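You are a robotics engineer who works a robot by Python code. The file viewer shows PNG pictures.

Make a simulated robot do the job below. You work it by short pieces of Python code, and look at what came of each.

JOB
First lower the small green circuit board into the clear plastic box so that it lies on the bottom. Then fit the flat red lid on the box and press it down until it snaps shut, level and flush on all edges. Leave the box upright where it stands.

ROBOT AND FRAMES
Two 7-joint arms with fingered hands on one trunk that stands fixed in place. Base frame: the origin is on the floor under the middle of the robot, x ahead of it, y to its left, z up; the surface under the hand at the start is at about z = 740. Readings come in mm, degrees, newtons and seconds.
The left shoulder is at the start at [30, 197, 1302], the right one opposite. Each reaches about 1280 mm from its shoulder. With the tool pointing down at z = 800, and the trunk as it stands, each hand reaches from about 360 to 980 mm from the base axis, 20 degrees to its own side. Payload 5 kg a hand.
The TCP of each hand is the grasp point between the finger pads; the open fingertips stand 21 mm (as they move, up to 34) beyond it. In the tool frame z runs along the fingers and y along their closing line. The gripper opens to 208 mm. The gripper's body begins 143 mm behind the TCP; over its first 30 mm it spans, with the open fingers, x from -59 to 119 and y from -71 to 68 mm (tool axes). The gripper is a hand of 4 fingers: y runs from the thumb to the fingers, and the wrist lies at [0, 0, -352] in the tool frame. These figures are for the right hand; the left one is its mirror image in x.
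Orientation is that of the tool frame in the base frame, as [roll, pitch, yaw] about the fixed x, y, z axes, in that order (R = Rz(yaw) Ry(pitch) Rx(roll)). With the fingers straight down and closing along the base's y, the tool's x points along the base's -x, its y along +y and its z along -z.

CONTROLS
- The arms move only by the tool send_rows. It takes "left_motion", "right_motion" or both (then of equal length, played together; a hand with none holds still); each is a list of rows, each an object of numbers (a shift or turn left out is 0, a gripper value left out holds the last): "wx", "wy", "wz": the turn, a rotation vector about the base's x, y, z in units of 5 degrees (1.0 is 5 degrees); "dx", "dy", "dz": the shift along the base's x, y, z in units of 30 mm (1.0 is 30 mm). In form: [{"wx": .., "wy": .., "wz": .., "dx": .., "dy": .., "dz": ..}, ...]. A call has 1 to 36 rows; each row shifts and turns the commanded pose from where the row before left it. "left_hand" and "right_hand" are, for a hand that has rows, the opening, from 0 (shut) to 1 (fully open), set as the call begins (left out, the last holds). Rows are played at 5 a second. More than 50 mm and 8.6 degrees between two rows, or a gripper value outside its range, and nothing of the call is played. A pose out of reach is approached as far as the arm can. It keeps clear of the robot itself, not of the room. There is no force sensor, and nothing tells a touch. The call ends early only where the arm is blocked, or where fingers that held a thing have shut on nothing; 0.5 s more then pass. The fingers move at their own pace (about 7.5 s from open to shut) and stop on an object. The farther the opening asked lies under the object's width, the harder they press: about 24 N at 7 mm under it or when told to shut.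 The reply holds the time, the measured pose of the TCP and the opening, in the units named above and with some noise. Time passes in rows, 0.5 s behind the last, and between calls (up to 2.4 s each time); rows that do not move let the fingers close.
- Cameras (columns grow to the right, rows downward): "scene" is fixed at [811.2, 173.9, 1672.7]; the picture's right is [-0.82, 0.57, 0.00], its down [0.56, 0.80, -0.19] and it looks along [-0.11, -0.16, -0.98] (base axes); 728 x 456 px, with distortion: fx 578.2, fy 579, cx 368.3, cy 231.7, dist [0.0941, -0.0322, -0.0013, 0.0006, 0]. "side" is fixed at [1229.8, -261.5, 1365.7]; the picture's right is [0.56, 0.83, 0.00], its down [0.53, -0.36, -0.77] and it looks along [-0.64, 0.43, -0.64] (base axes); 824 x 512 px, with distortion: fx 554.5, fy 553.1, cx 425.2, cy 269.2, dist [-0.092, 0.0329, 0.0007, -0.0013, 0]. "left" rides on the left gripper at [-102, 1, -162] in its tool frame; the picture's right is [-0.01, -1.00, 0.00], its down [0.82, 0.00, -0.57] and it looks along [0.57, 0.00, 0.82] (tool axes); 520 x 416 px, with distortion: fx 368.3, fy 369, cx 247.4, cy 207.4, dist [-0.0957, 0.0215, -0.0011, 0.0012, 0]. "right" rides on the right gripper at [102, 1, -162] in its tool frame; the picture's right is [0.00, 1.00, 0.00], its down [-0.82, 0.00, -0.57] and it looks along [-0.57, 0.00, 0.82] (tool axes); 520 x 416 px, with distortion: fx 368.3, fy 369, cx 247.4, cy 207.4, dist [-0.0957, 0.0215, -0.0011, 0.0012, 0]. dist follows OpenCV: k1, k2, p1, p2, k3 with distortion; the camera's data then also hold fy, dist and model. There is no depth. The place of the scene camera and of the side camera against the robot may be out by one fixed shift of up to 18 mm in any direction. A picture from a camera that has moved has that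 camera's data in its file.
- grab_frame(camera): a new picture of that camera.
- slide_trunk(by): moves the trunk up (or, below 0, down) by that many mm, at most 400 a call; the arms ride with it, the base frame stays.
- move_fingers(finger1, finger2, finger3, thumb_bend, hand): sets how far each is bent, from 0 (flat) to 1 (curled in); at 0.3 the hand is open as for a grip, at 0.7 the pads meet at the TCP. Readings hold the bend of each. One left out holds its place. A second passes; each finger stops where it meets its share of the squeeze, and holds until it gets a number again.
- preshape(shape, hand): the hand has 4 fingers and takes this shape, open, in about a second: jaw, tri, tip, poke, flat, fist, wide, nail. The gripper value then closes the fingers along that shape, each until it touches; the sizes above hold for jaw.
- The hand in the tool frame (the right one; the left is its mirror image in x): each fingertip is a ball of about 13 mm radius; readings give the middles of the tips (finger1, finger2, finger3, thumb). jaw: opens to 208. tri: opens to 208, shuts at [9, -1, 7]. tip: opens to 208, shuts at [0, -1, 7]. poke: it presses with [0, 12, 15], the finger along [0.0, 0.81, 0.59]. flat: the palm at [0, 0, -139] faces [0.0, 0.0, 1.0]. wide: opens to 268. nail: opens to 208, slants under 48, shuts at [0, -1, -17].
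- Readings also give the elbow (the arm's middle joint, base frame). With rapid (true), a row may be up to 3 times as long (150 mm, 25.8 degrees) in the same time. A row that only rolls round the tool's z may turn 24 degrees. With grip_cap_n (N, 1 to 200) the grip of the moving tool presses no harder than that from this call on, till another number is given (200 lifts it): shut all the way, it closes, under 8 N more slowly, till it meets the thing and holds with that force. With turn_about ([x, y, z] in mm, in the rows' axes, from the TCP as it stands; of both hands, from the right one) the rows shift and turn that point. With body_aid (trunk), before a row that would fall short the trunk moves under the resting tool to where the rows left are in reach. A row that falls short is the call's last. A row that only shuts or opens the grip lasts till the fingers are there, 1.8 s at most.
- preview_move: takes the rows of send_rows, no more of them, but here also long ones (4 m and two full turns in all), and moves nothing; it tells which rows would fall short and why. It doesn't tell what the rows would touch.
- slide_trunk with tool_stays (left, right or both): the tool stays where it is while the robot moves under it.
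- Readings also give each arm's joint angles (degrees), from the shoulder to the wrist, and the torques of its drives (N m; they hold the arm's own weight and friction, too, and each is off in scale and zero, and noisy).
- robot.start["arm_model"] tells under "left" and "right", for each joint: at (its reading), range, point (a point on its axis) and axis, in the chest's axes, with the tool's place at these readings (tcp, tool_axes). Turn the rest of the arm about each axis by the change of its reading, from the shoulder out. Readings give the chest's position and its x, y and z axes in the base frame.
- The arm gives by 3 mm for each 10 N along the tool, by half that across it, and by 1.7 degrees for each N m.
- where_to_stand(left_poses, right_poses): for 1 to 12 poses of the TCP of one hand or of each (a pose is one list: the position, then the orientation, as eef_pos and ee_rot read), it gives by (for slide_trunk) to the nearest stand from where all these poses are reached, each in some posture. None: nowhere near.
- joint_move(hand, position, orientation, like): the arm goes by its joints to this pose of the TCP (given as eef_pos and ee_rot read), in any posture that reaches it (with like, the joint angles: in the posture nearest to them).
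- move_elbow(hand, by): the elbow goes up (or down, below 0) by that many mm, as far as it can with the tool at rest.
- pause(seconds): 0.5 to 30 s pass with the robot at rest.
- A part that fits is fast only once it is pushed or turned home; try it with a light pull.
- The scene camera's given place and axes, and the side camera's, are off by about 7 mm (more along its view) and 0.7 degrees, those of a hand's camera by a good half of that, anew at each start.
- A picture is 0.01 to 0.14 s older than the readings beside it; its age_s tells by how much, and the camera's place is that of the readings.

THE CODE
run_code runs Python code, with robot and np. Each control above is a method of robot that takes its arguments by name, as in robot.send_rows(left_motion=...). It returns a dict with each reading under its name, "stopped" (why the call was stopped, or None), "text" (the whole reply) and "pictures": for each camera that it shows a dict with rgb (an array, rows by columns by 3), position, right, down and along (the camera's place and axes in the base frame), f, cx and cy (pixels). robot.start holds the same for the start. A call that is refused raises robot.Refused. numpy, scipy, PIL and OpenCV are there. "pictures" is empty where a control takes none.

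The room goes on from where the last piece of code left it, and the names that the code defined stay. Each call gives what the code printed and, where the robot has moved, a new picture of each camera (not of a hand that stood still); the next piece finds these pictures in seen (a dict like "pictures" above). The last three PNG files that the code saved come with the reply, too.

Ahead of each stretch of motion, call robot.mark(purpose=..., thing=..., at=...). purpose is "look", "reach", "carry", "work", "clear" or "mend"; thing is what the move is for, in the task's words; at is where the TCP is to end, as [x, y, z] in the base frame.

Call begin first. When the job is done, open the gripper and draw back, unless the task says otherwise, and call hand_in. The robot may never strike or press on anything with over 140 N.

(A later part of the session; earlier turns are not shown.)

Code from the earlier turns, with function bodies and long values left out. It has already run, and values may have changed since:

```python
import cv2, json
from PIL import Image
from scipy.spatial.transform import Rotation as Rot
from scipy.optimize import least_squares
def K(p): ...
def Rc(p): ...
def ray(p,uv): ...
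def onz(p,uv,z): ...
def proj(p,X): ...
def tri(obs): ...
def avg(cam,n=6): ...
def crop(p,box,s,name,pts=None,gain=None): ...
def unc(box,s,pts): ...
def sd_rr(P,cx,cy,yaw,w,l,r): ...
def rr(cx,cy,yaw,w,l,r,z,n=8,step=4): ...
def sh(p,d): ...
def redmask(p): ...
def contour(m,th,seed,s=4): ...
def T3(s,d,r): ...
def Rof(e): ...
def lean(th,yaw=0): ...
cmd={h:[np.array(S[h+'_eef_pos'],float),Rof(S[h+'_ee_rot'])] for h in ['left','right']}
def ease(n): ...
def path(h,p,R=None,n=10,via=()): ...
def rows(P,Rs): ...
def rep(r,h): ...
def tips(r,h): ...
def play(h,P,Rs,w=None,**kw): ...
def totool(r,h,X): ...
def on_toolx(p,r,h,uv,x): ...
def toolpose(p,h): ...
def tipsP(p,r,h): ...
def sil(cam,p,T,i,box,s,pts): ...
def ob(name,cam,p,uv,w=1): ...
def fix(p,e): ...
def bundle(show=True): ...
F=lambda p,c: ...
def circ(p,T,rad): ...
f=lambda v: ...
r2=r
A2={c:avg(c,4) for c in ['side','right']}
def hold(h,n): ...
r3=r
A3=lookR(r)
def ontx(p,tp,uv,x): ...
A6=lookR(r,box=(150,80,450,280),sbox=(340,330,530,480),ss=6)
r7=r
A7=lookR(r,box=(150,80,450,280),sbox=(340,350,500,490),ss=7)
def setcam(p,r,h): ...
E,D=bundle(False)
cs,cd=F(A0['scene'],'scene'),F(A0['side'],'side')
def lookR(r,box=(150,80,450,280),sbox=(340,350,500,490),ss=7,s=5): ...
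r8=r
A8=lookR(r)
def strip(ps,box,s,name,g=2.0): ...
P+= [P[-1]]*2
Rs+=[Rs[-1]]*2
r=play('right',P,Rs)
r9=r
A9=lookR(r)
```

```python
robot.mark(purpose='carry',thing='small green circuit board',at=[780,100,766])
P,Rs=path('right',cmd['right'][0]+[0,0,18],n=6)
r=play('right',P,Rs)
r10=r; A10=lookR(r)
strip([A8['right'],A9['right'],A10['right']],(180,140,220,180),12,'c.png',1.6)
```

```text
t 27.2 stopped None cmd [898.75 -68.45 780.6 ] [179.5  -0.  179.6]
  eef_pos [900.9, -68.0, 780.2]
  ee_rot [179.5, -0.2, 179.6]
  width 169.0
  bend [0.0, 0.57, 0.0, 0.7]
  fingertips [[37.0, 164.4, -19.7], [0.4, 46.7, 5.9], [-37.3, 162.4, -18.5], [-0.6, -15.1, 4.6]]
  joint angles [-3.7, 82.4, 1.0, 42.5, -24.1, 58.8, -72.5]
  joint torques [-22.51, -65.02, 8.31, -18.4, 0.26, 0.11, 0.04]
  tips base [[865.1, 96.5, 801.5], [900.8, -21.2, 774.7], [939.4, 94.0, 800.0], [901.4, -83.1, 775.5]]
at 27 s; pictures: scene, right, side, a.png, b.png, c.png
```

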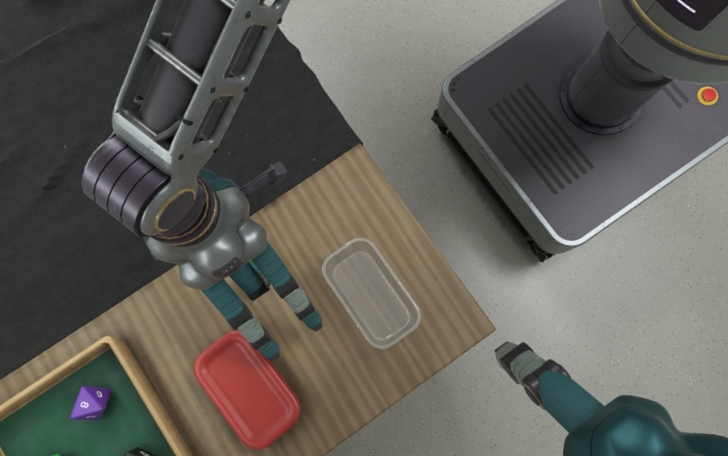

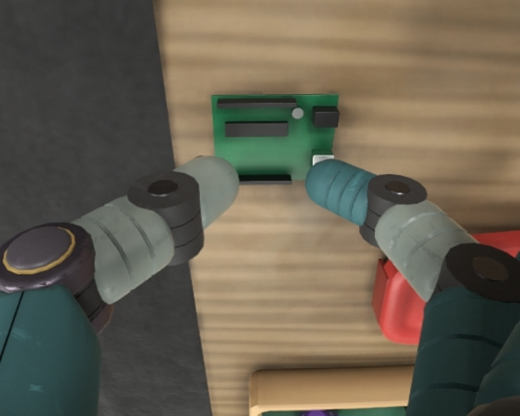

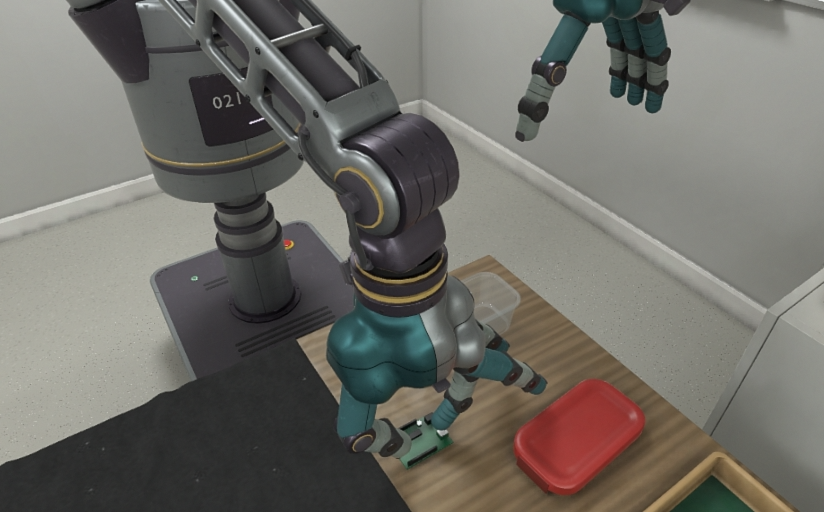

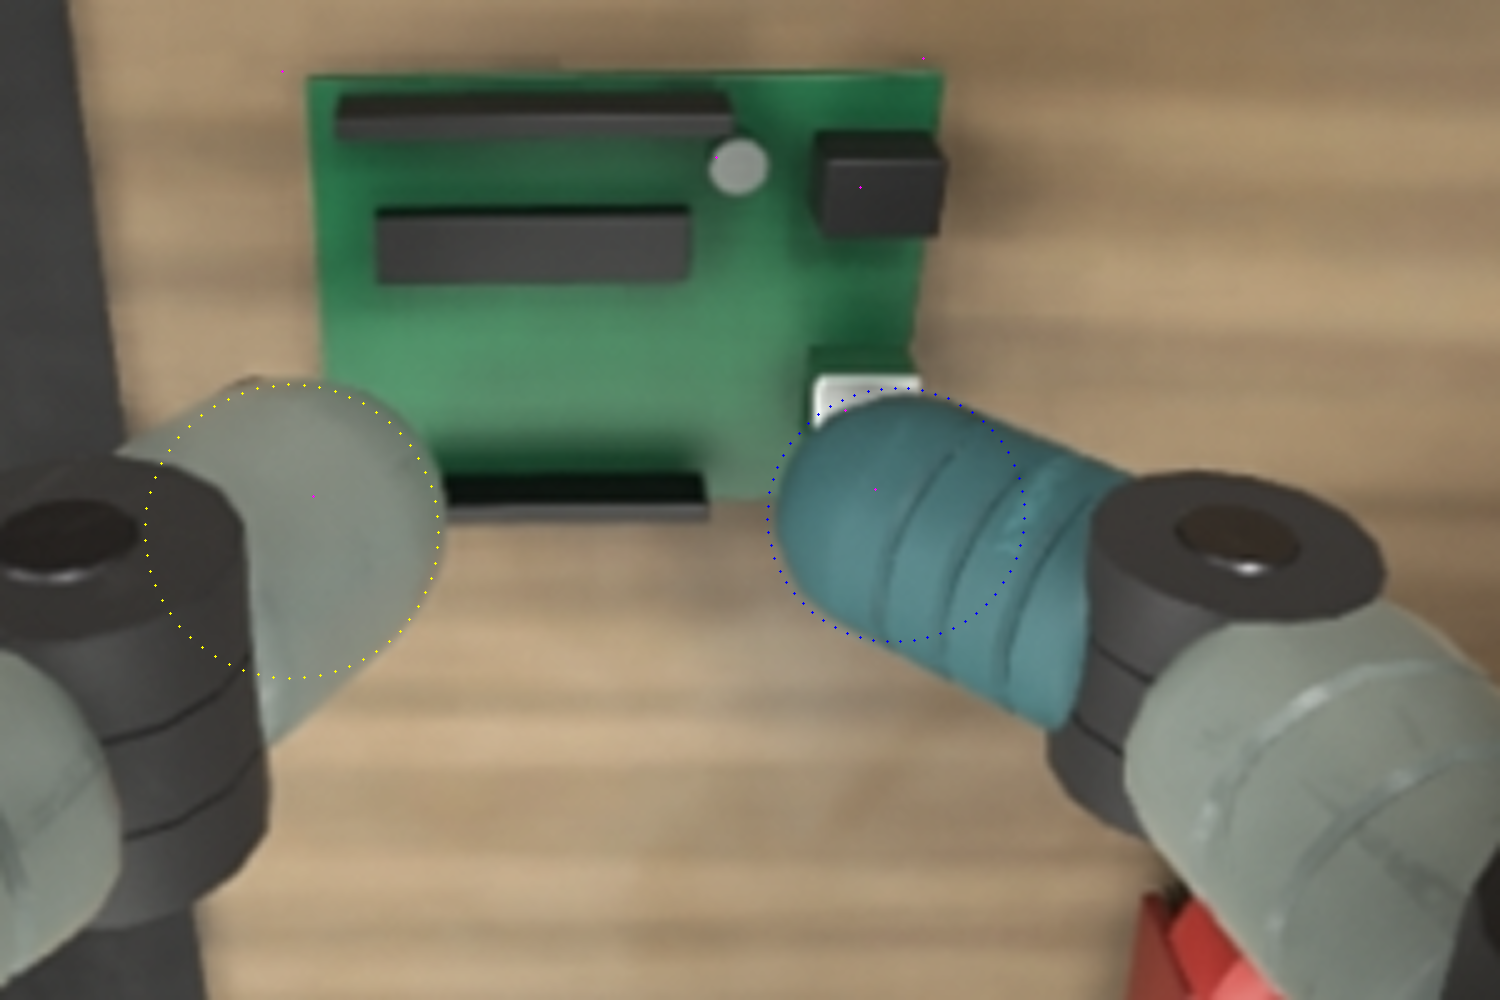

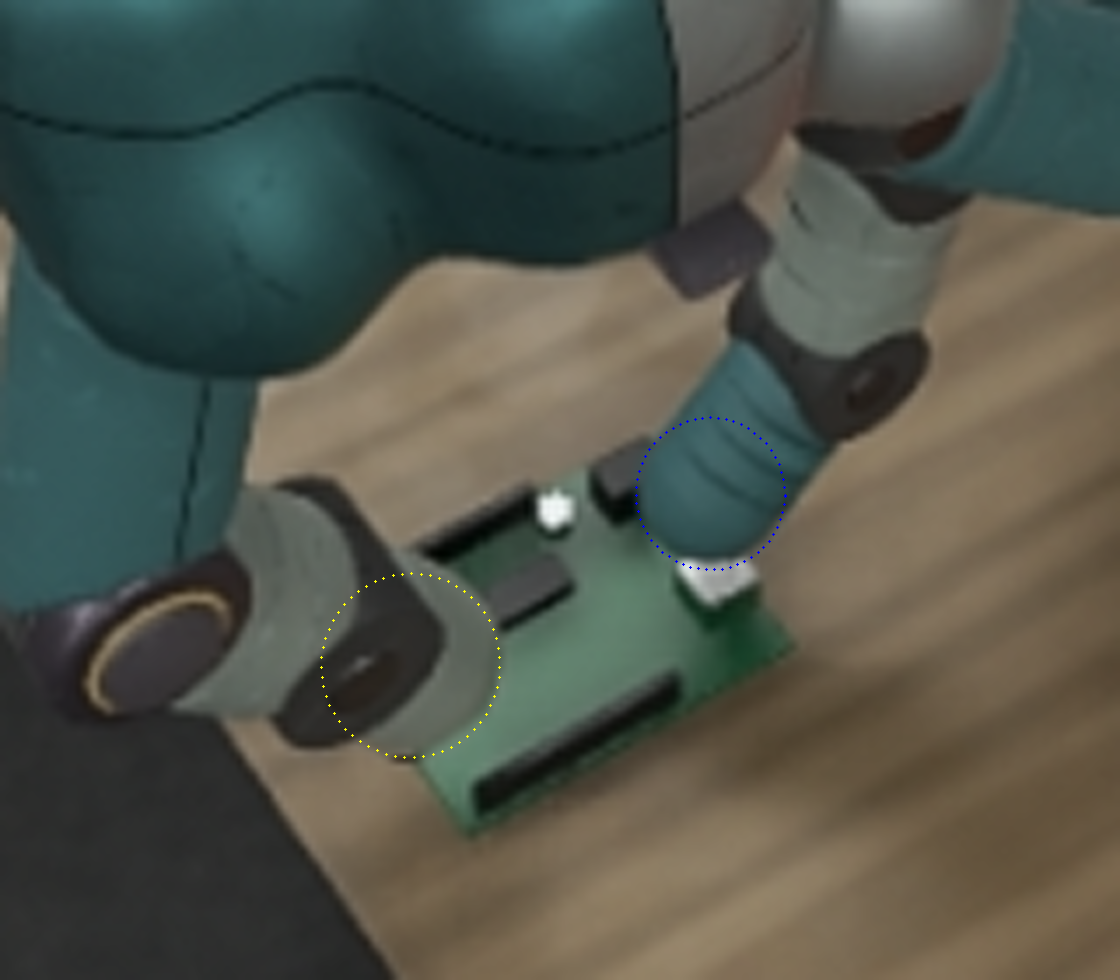

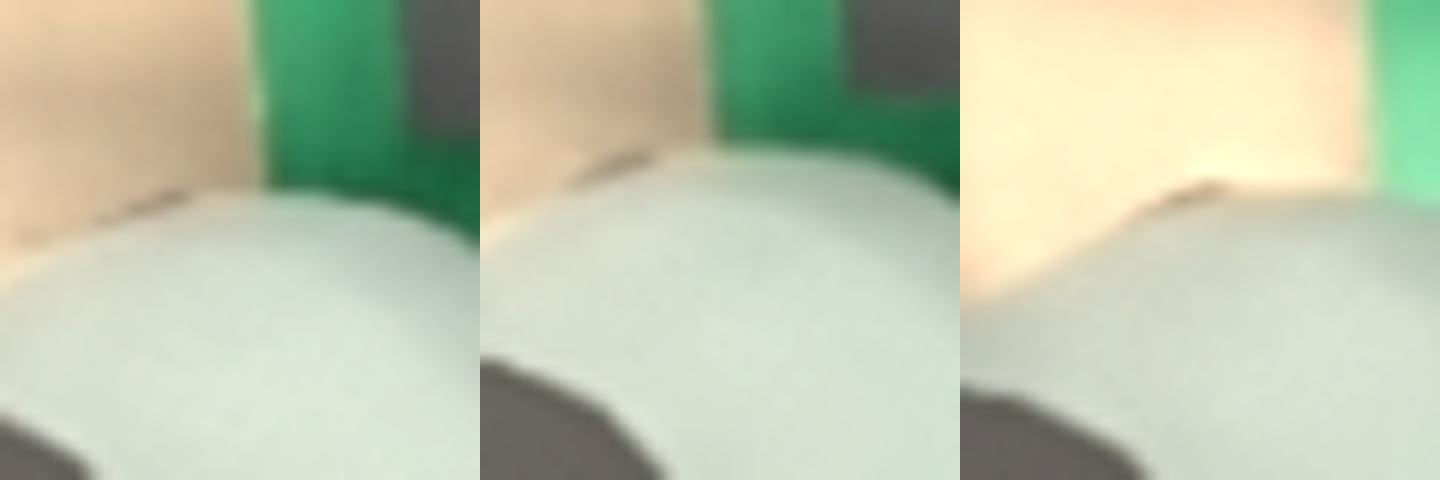

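```python
BC=np.mean([D[k] for k in ['c1','c2','c3','c4']],0); BM={k:D[k]-BC for k in ['c1','c2','c3','c4','cap','usb','jack']}
def analyse(A,r,box,feat,fs,ts,sidef,sfeat):
    p=F(A['right'],'right')
    def res(v):
        Rb=Rot.from_euler('z',v[3],degrees=True)
        return np.concatenate([proj(p,Rb.apply(BM[k])+v[:3])[0]-unc(box,5,uv) for k,uv in feat.items()])
    o=least_squares(res,np.r_[BC,0]); v=o.x
    print('board',v,'res',np.abs(o.fun).max(),'TCP above board',np.array(r['right_eef_pos'])-v[:3])
    tp=(np.array(r['right_eef_pos']),Rof(r['right_ee_rot']))
    for n,pts,rad in [('finger',fs,12.8),('thumb',ts,14.8)]:
        d=ray(p,unc(box,5,pts))
        f=lambda u: np.linalg.norm(np.cross(d,tp[1].apply([0,u[0],u[1]])+tp[0]-p['position']),axis=1)-rad
        i=1 if n=='finger' else 3
        o=least_squares(f,r['right_fingertips'][i][1:]); print(' ',n,'tool',o.x,'rel board',tp[1].apply([0,*o.x])+tp[0]-v[:3],o.fun)
analyse(A2,r2,(100,100),dict(c1=(86,32),c3=(764,455),c4=(763,17),cap=(538,124),usb=(703,384),jack=(688,159)),[(784,410),(905,288),(825,315)],[(597,420),(470,275),(560,318)],0,0)
analyse(A3,r3,(100,100),dict(c1=(98,22),c4=(776,21),cap=(548,126),jack=(694,162)),[(740,415),(865,290),(780,320)],[(697,420),(565,277),(660,322)],0,0)
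analyse(A7,r7,(150,80),dict(c1=(278,133),c3=(907,575),c4=(966,127),cap=(744,232),usb=(880,498),jack=(898,264)),[(1029,500),(1165,385),(1070,415)],[(443,520),(310,378),(405,422)],0,0)
analyse(A8,r8,(150,80),dict(c1=(241,133),c3=(873,577),c4=(929,128),cap=(708,233),jack=(863,266)),[(887,505),(1015,390),(925,420)],[(419,525),(285,380),(382,425)],0,0)
analyse(A9,r9,(150,80),dict(c1=(229,121),c3=(853,576),c4=(911,127),cap=(684,227),jack=(838,264)),[(857,515),(985,397),(897,428)],[(416,505),(285,362),(380,407)],0,0)
analyse(A10,r10,(150,80),dict(c1=(306,75),c4=(944,71),cap=(738,166),jack=(883,197)),[(776,515),(905,396),(815,428)],[(447,520),(315,379),(410,422)],0,0)
strip([A2['side'],A3['side']],(385,395,475,475),8,'a.png',1.4)
strip([A8['side'],A9['side']],(385,395,475,475),8,'b.png',1.4)
```

```text
board [891.31 -50.38 740.66   0.09] res 0.15355987871325283 TCP above board [ 8.19 26.88 25.14]
  finger tool [22.38  7.39] rel board [ 8.56 49.22 17.65] [-0.13 -0.17  0.21]
  thumb tool [-24.32   6.49] rel board [ 8.5   2.52 18.79] [-0.1  -0.12  0.16]
board [890.47 -47.81 738.93  -0.19] res 0.3099348004442959 TCP above board [ 8.63 26.61 23.67]
  finger tool [17.88  6.82] rel board [ 8.95 44.21 16.18] [-0.09 -0.1   0.13]
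  thumb tool [-13.98   5.68] rel board [ 8.94 12.43 18.54] [-0.07 -0.08  0.1 ]
board [890.75 -49.7  741.69  -0.15] res 0.4881198251788419 TCP above board [  8.75 -18.7   22.41]
  finger tool [74.49  8.13] rel board [ 9.13 55.79 14.29] [-0.1  -0.1   0.14]
  thumb tool [-14.38   5.45] rel board [  8.67 -33.08  16.96] [-0.07 -0.08  0.11]
board [889.35 -50.76 739.85  -0.66] res 0.3589783141861176 TCP above board [  8.75 -14.94  22.25]
  finger tool [59.07  7.  ] rel board [ 9.24 44.14 15.25] [-0.16 -0.18  0.24]
  thumb tool [-16.83   5.05] rel board [  8.58 -31.76  17.2 ] [-0.08 -0.09  0.12]
board [890.74 -54.71 739.44  -1.53] res 0.786325229599754 TCP above board [  8.86 -12.99  23.56]
  finger tool [55.72  5.3 ] rel board [ 9.24 42.76 18.65] [-0.1  -0.11  0.15]
  thumb tool [-17.3    9.11] rel board [  8.71 -30.22  14.34] [-0.07 -0.08  0.11]
board [891.81 -47.79 740.83  -0.65] res 0.22063646604146925 TCP above board [  9.09 -20.21  39.37]
  finger tool [47.32  5.46] rel board [ 9.4  27.16 34.32] [-0.09 -0.1   0.13]
  thumb tool [-13.92   5.34] rel board [  8.98 -34.08  33.91] [-0.12 -0.13  0.18]
at 27 s; pictures: a.png, b.png
```

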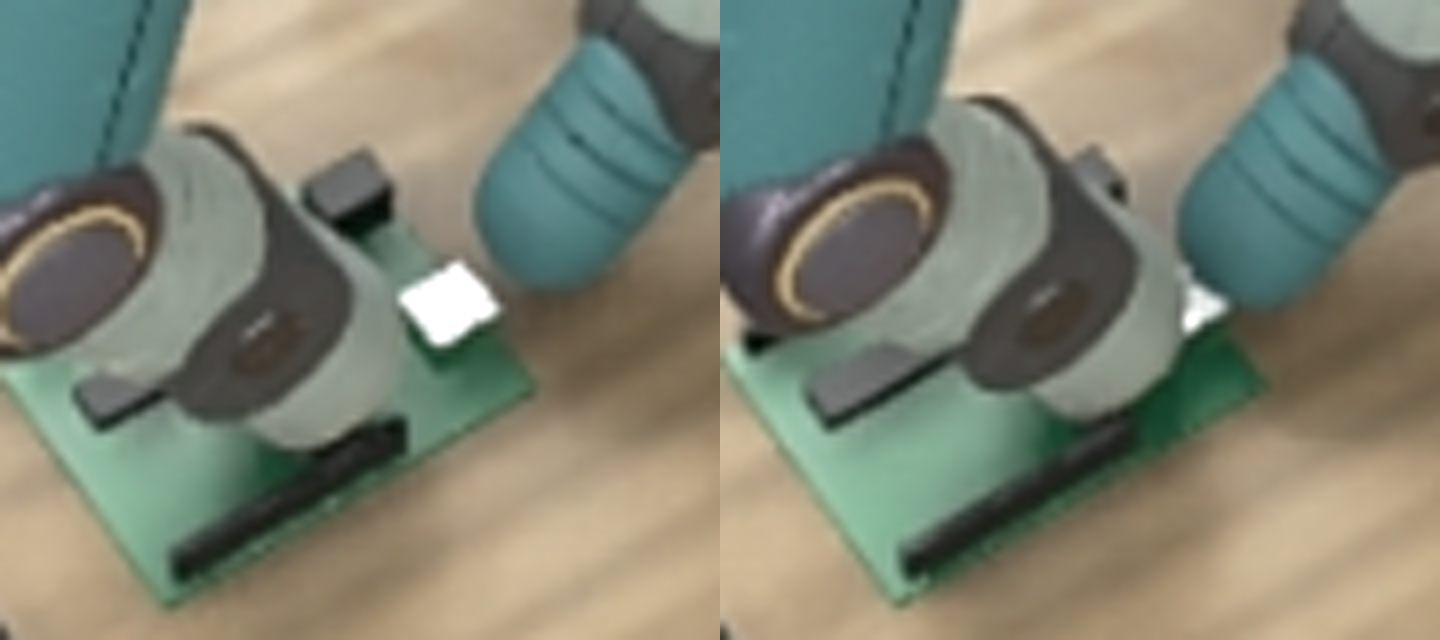

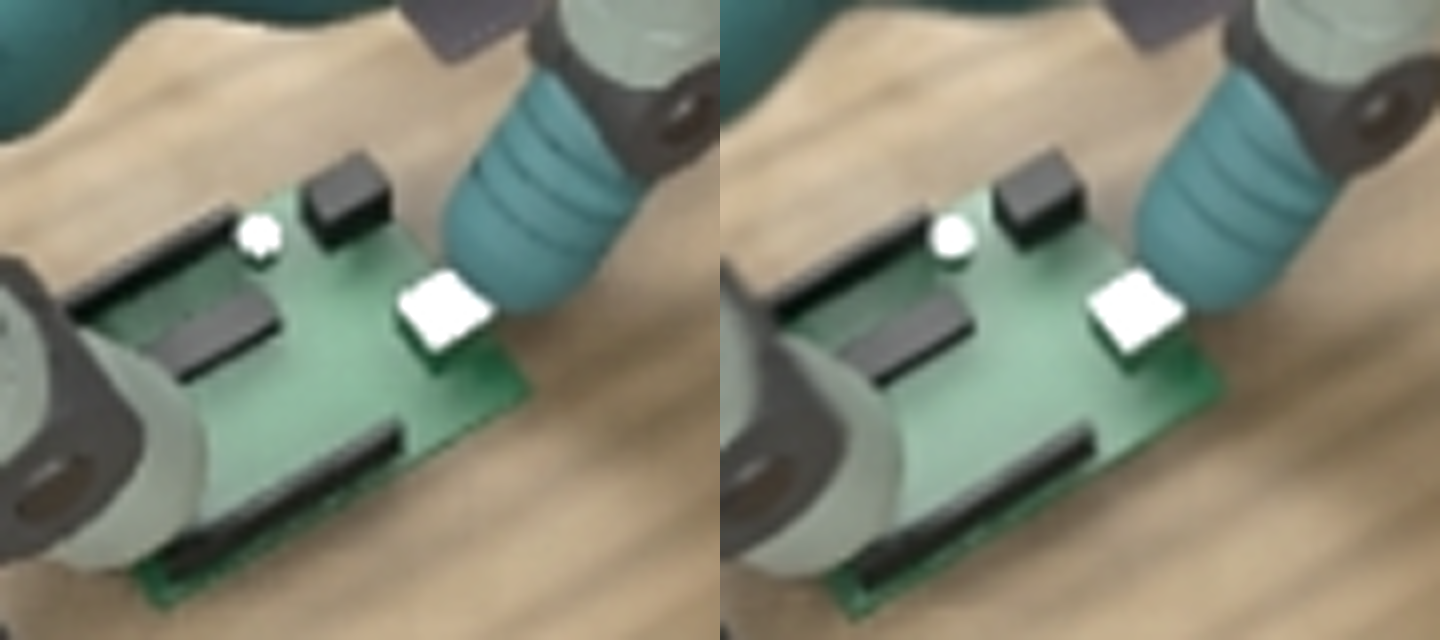

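```python
robot.mark(purpose='mend',thing='small green circuit board',at=[899,-66,762])
r=robot.move_fingers(finger2=0.475,hand='right'); rep(r,'right')
if r['right_fingertips'][1][1]>65:
    P,Rs=path('right',[898.7,-66.2,759.6],Rot.from_euler('x',-2.4,degrees=True)*lean(0,-0.6),n=6)
    r=play('right',P,Rs)
r11=r; A11=lookR(r)
```

```text
t 28.2 stopped None cmd [898.75 -68.45 780.6 ] [179.5  -0.  179.6]
  eef_pos [900.9, -68.1, 780.2]
  ee_rot [179.5, -0.2, 179.6]
  width 169.4
  bend [0.0, 0.47, 0.0, 0.7]
  fingertips [[37.0, 164.4, -19.7], [-0.3, 72.2, 7.8], [-37.3, 162.4, -18.5], [-0.6, -15.1, 4.6]]
  joint angles [-3.7, 82.4, 1.0, 42.5, -24.1, 58.8, -72.5]
  joint torques [-20.92, -67.01, 8.49, -16.24, 0.12, 0.15, 0.12]
  tips base [[865.1, 96.4, 801.5], [901.7, 4.2, 773.0], [939.4, 93.9, 800.0], [901.4, -83.2, 775.5]]
t 30.0 stopped None cmd [898.7 -66.2 759.6] [-177.6     0.03  179.4 ]
  eef_pos [899.0, -63.8, 764.8]
  ee_rot [-178.7, 0.1, 179.8]
  width 169.4
  bend [0.0, 0.48, 0.0, 0.7]
  fingertips [[37.0, 164.4, -19.7], [0.1, 70.4, 8.5], [-37.3, 162.4, -18.5], [-0.6, -15.1, 4.6]]
  joint angles [-4.6, 84.6, -0.1, 40.4, -24.9, 58.9, -71.5]
  joint torques [-19.12, -55.9, 7.32, -14.81, -0.38, -0.9, 0.09]
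  tips base [[862.5, 101.1, 780.7], [899.2, 6.4, 754.7], [936.8, 98.8, 779.7], [899.6, -79.0, 760.5]]
at 30 s; pictures: scene, right, side, a.png, b.png
```

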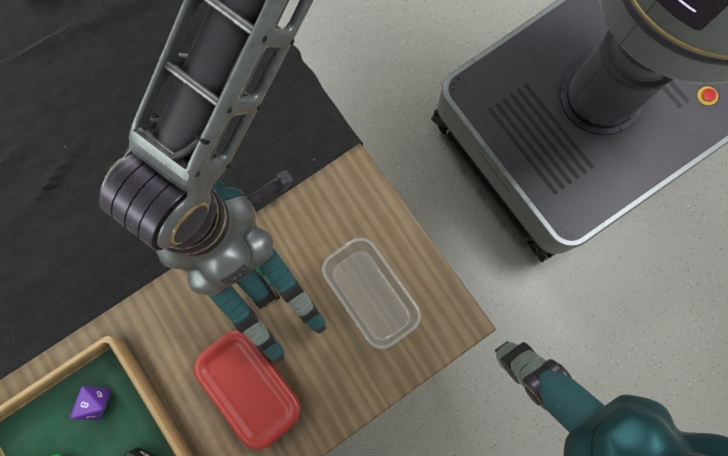

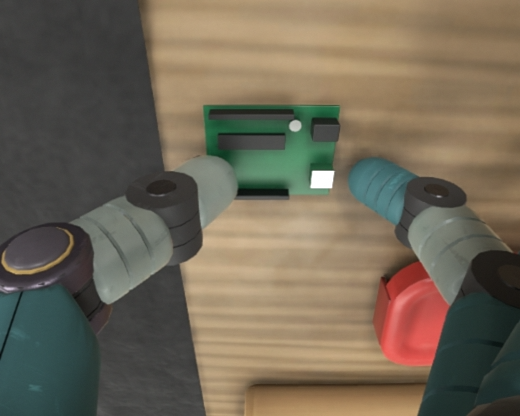

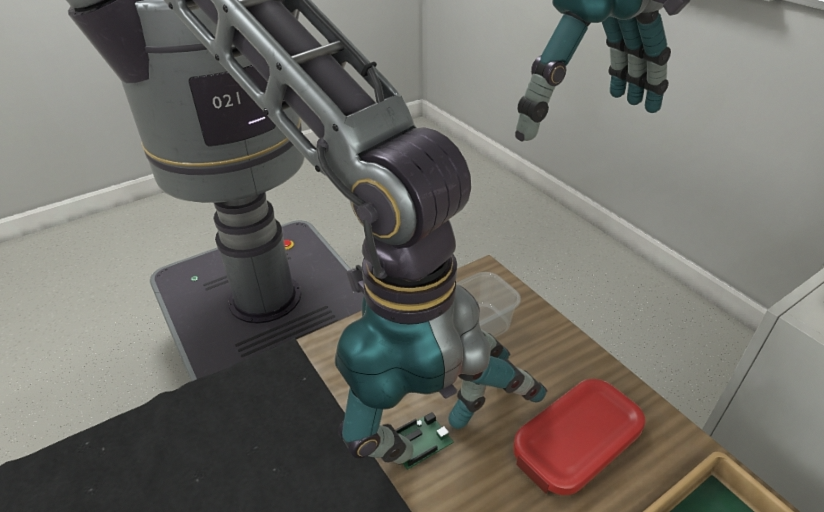

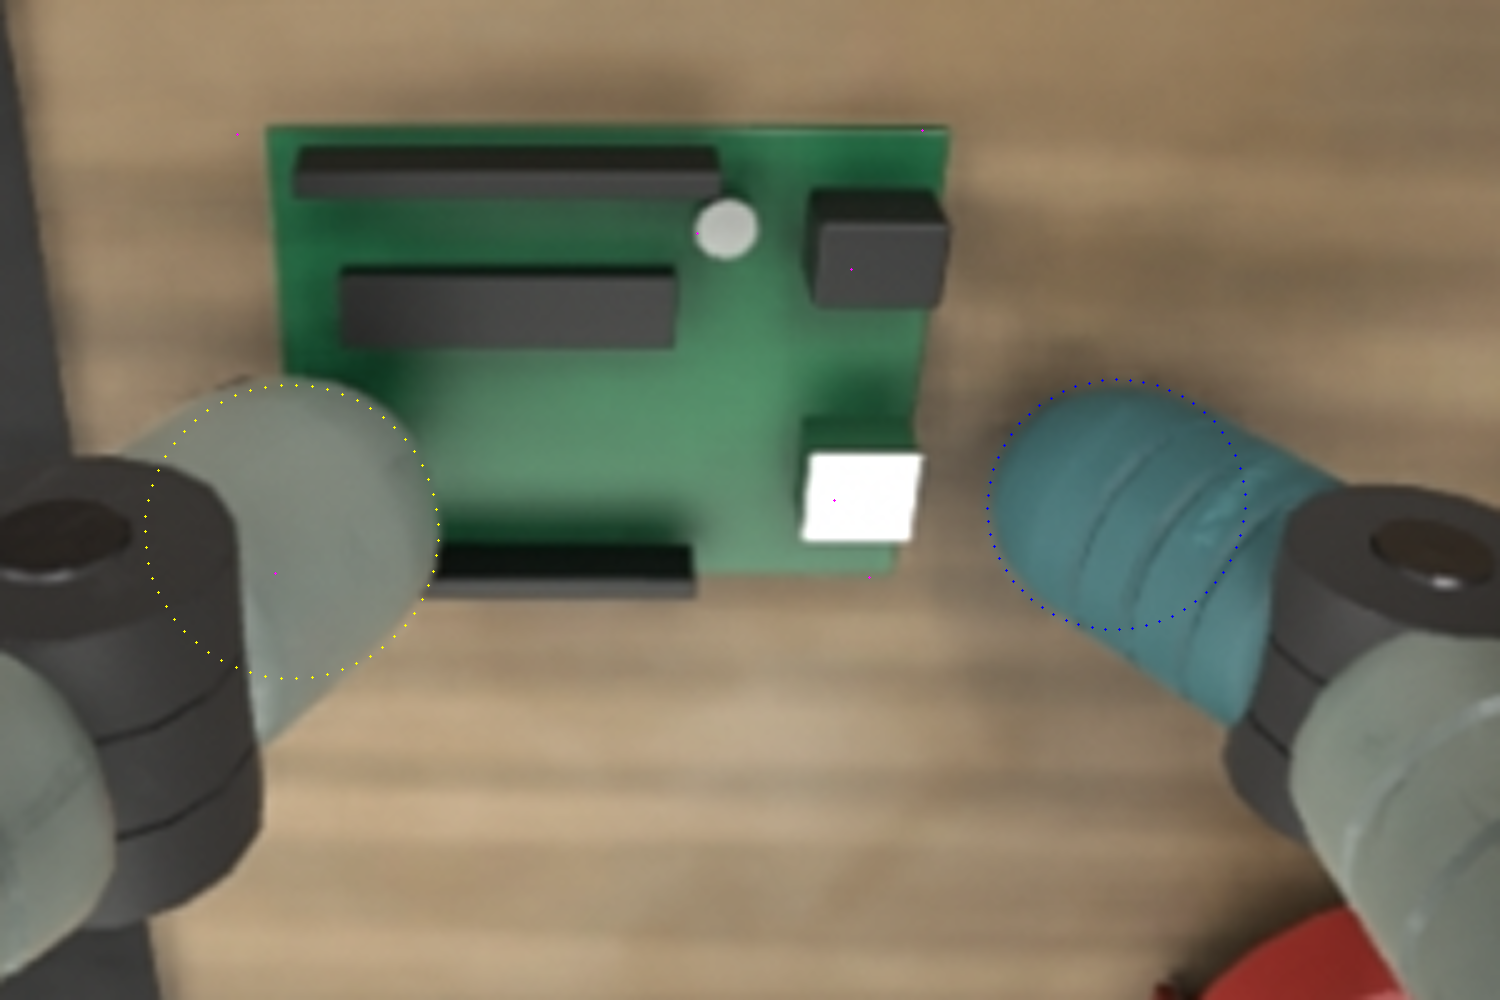

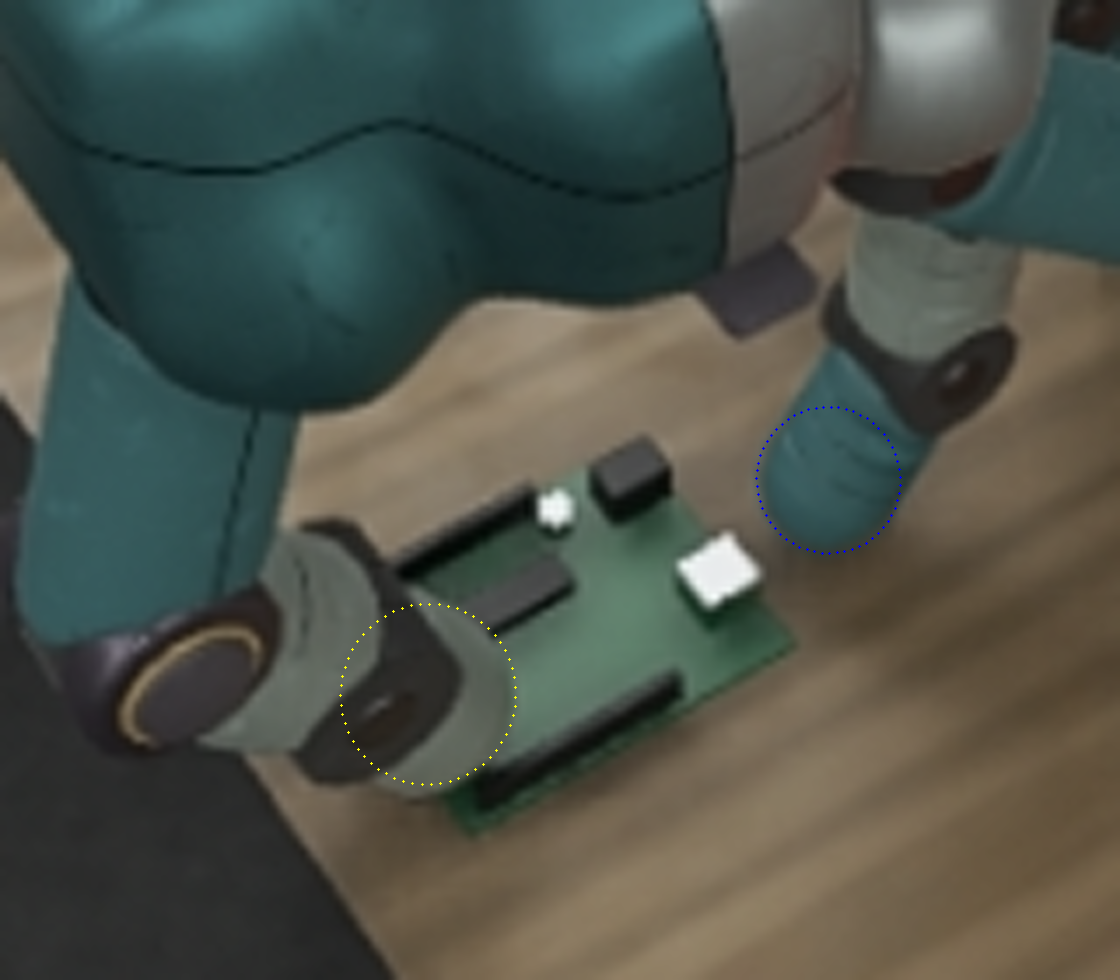

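```python
analyse(A11,r11,(150,80),dict(c1=(265,127),c3=(891,573),c4=(950,127),cap=(726,229),usb=(862,497),jack=(880,264)),[(990,505),(1122,388),(1030,418)],[(440,520),(308,377),(403,421)],0,0)
strip([A7['right'],A9['right'],A11['right']],(180,140,220,180),12,'c.png',1.6)
strip([A7['side'],A11['side']],(385,390,485,475),7,'a.png',1.4)
```

```text
board [890.37 -47.23 740.75  -0.2 ] res 0.4930185750757232 TCP above board [  8.63 -16.57  24.05]
  finger tool [70.14  7.45] rel board [ 8.89 53.39 15.  ] [-0.13 -0.14  0.18]
  thumb tool [-14.68   5.74] rel board [  8.59 -31.37  18.64] [-0.09 -0.1   0.14]
at 30 s; pictures: c.png, a.png
```

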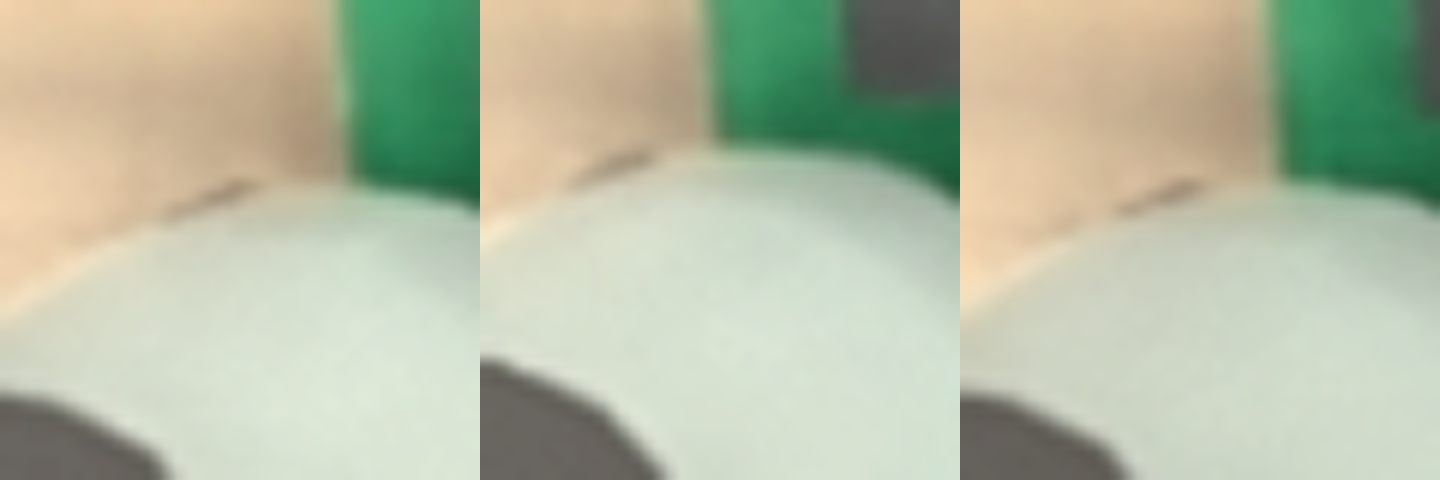

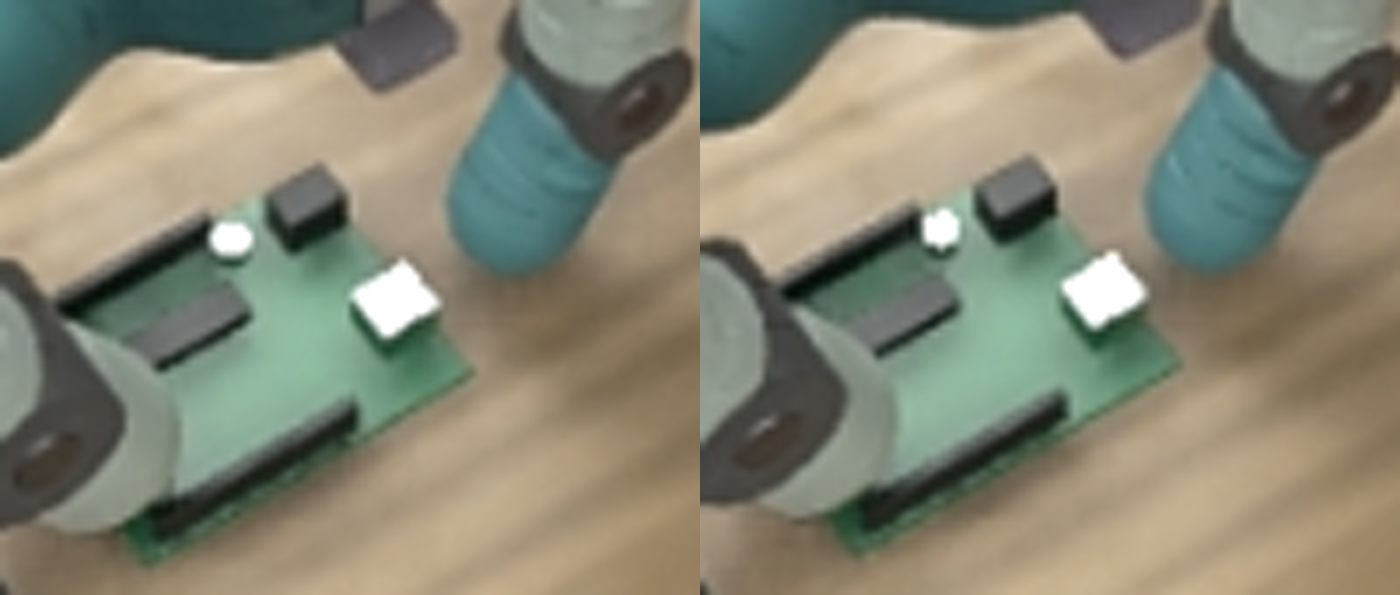

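```python
def six(A,r,box,feat,sfeat):
    p=F(A['right'],'right')
    def res(v):
        Rb=Rot.from_euler('xyz',v[3:6],degrees=True); q=sh(p,v[6:9])
        return np.concatenate([(proj(q,Rb.apply(BM[k])+v[:3])[0]-unc(box,5,uv))/0.3 for k,uv in feat.items()]+[(proj(cd,Rb.apply(BM[k])+v[:3])[0]-uv)/0.3 for k,uv in sfeat.items()]+[v[6:9]/1.0])
    o=least_squares(res,np.r_[BC,0,0,0,0,0,0]); print(o.x,np.abs(o.fun).max(),'TCP-board',np.array(r['right_eef_pos'])+o.x[6:]-o.x[:3])
U=lambda x,y,o=0: unc((385,395),8,(x-o,y))
six(A8,r8,(150,80),dict(c1=(241,133),c3=(873,577),c4=(929,128),cap=(708,233),jack=(863,266)),dict(c2=U(158,606),c3=U(533,386),cap=U(259,235),usb=U(445,309),jack=U(346,184)))
six(A9,r9,(150,80),dict(c1=(229,121),c3=(853,576),c4=(911,127),cap=(684,227),jack=(838,264)),dict(c2=U(852,618,720),c3=U(1228,386,720),cap=U(952,236,720),usb=U(1136,310,720),jack=U(1039,183,720)))
U=lambda x,y,o=0: unc((385,390),7,(x-o,y))
six(A11,r11,(150,80),dict(c1=(265,127),c3=(891,573),c4=(950,127),cap=(726,229),usb=(862,497),jack=(880,264)),dict(c2=U(858,555,700),c3=U(1182,362,700),cap=U(941,229,700),usb=U(1105,292,700),jack=U(1016,186,700)))
strip([A8['right'],A9['right']],(0,130,260,330),3,'a.png',1.2)
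strip([A8['right'],A9['right']],(280,130,400,230),6,'b.png',1.0)
```

```text
[889.91 -50.16 739.71  -0.44  -0.16  -0.73   0.52   0.6   -0.19] 1.518698495727525 TCP-board [  8.71 -14.93  22.2 ]
[888.7  -54.11 740.27   2.66   0.03  -0.86  -2.06   0.45   1.25] 2.055231517304285 TCP-board [  8.84 -13.14  23.99]
[890.28 -46.95 740.76  -0.2   -0.06  -0.22  -0.09   0.29  -0.05] 1.544549307253457 TCP-board [  8.63 -16.56  23.99]
at 30 s; pictures: a.png, b.png
```

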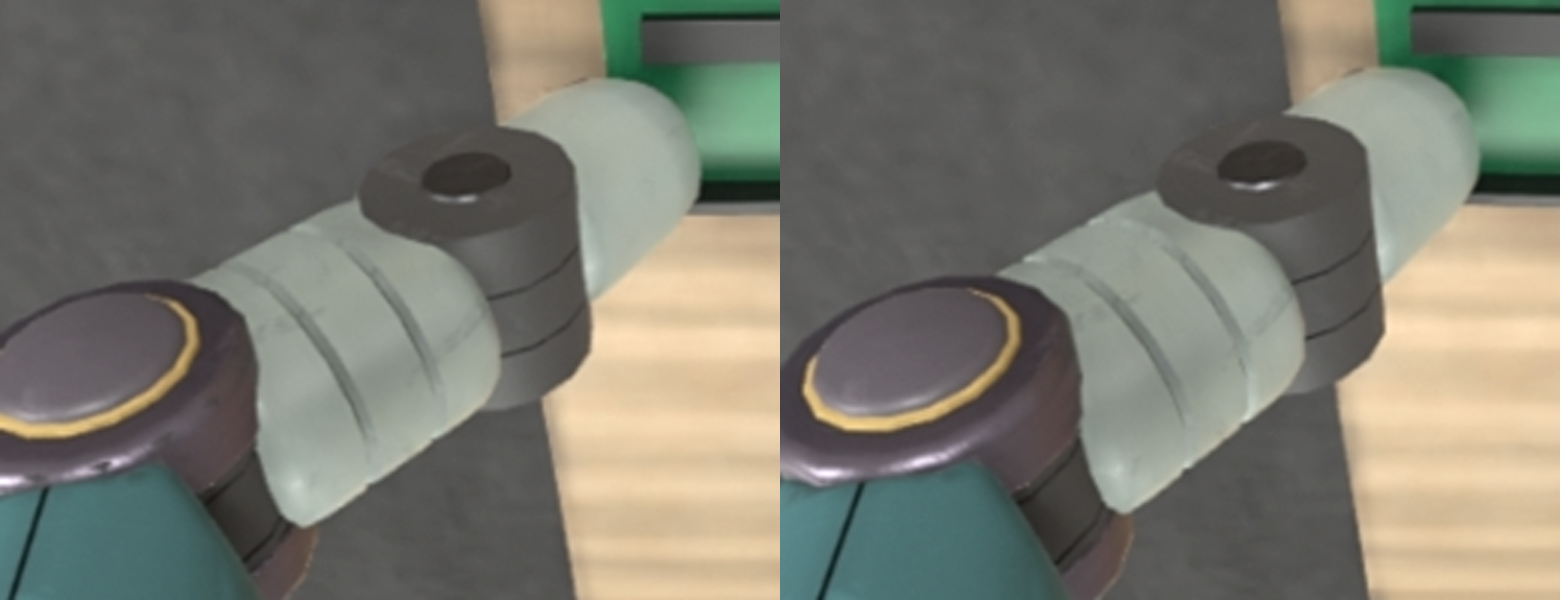

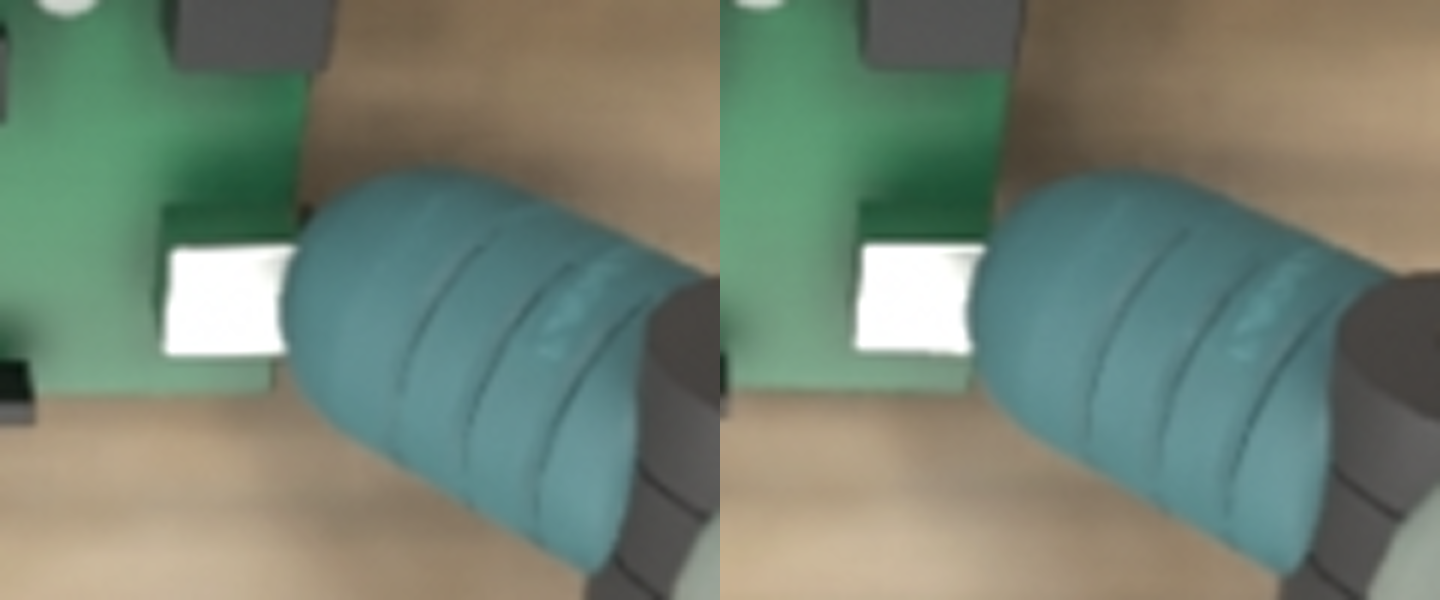

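```python
Rg=Rot.from_euler('x',4.6,degrees=True)*lean(0,-0.6)
P,Rs=path('right',[898.9,-70.5,761.6],Rg,n=6,via=[[898.8,-69.5,770]])
r=play('right',P,Rs)
r=robot.move_fingers(finger2=0.63,hand='right'); rep(r,'right')
r12=r; A12=lookR(r)
```

```text
t 31.8 stopped None cmd [898.9 -70.5 761.6] [175.4   -0.05 179.4 ]
  eef_pos [898.9, -69.1, 764.4]
  ee_rot [175.8, 0.2, 179.5]
  width 169.7
  bend [0.0, 0.47, 0.0, 0.69]
  fingertips [[37.0, 164.4, -19.7], [-0.2, 73.1, 8.1], [-37.3, 162.4, -18.5], [-0.6, -15.1, 4.6]]
  joint angles [-1.1, 82.6, 3.0, 43.1, -22.7, 56.4, -75.1]
  joint torques [-20.42, -56.85, 8.05, -15.8, 0.29, 0.52, -0.18]
  tips base [[863.2, 93.7, 796.0], [899.8, 4.4, 761.7], [937.5, 91.2, 794.9], [899.4, -83.8, 758.7]]
t 33.1 stopped None cmd [898.9 -70.5 761.6] [175.4   -0.05 179.4 ]
  eef_pos [899.2, -68.1, 765.8]
  ee_rot [174.9, 0.2, 179.7]
  width 171.3
  bend [0.0, 0.56, 0.0, 0.69]
  fingertips [[37.0, 164.4, -19.7], [0.8, 50.4, 8.0], [-37.3, 162.4, -18.5], [-0.7, -17.4, 6.6]]
  joint angles [-0.7, 82.5, 3.5, 43.1, -22.4, 56.3, -75.7]
  joint torques [-20.4, -58.18, 6.92, -13.73, -0.17, 0.15, 0.05]
  tips base [[862.9, 94.1, 799.9], [898.7, -17.2, 762.3], [937.2, 91.8, 798.8], [899.8, -84.8, 757.7]]
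at 33 s; pictures: scene, right, side, a.png, b.png
```

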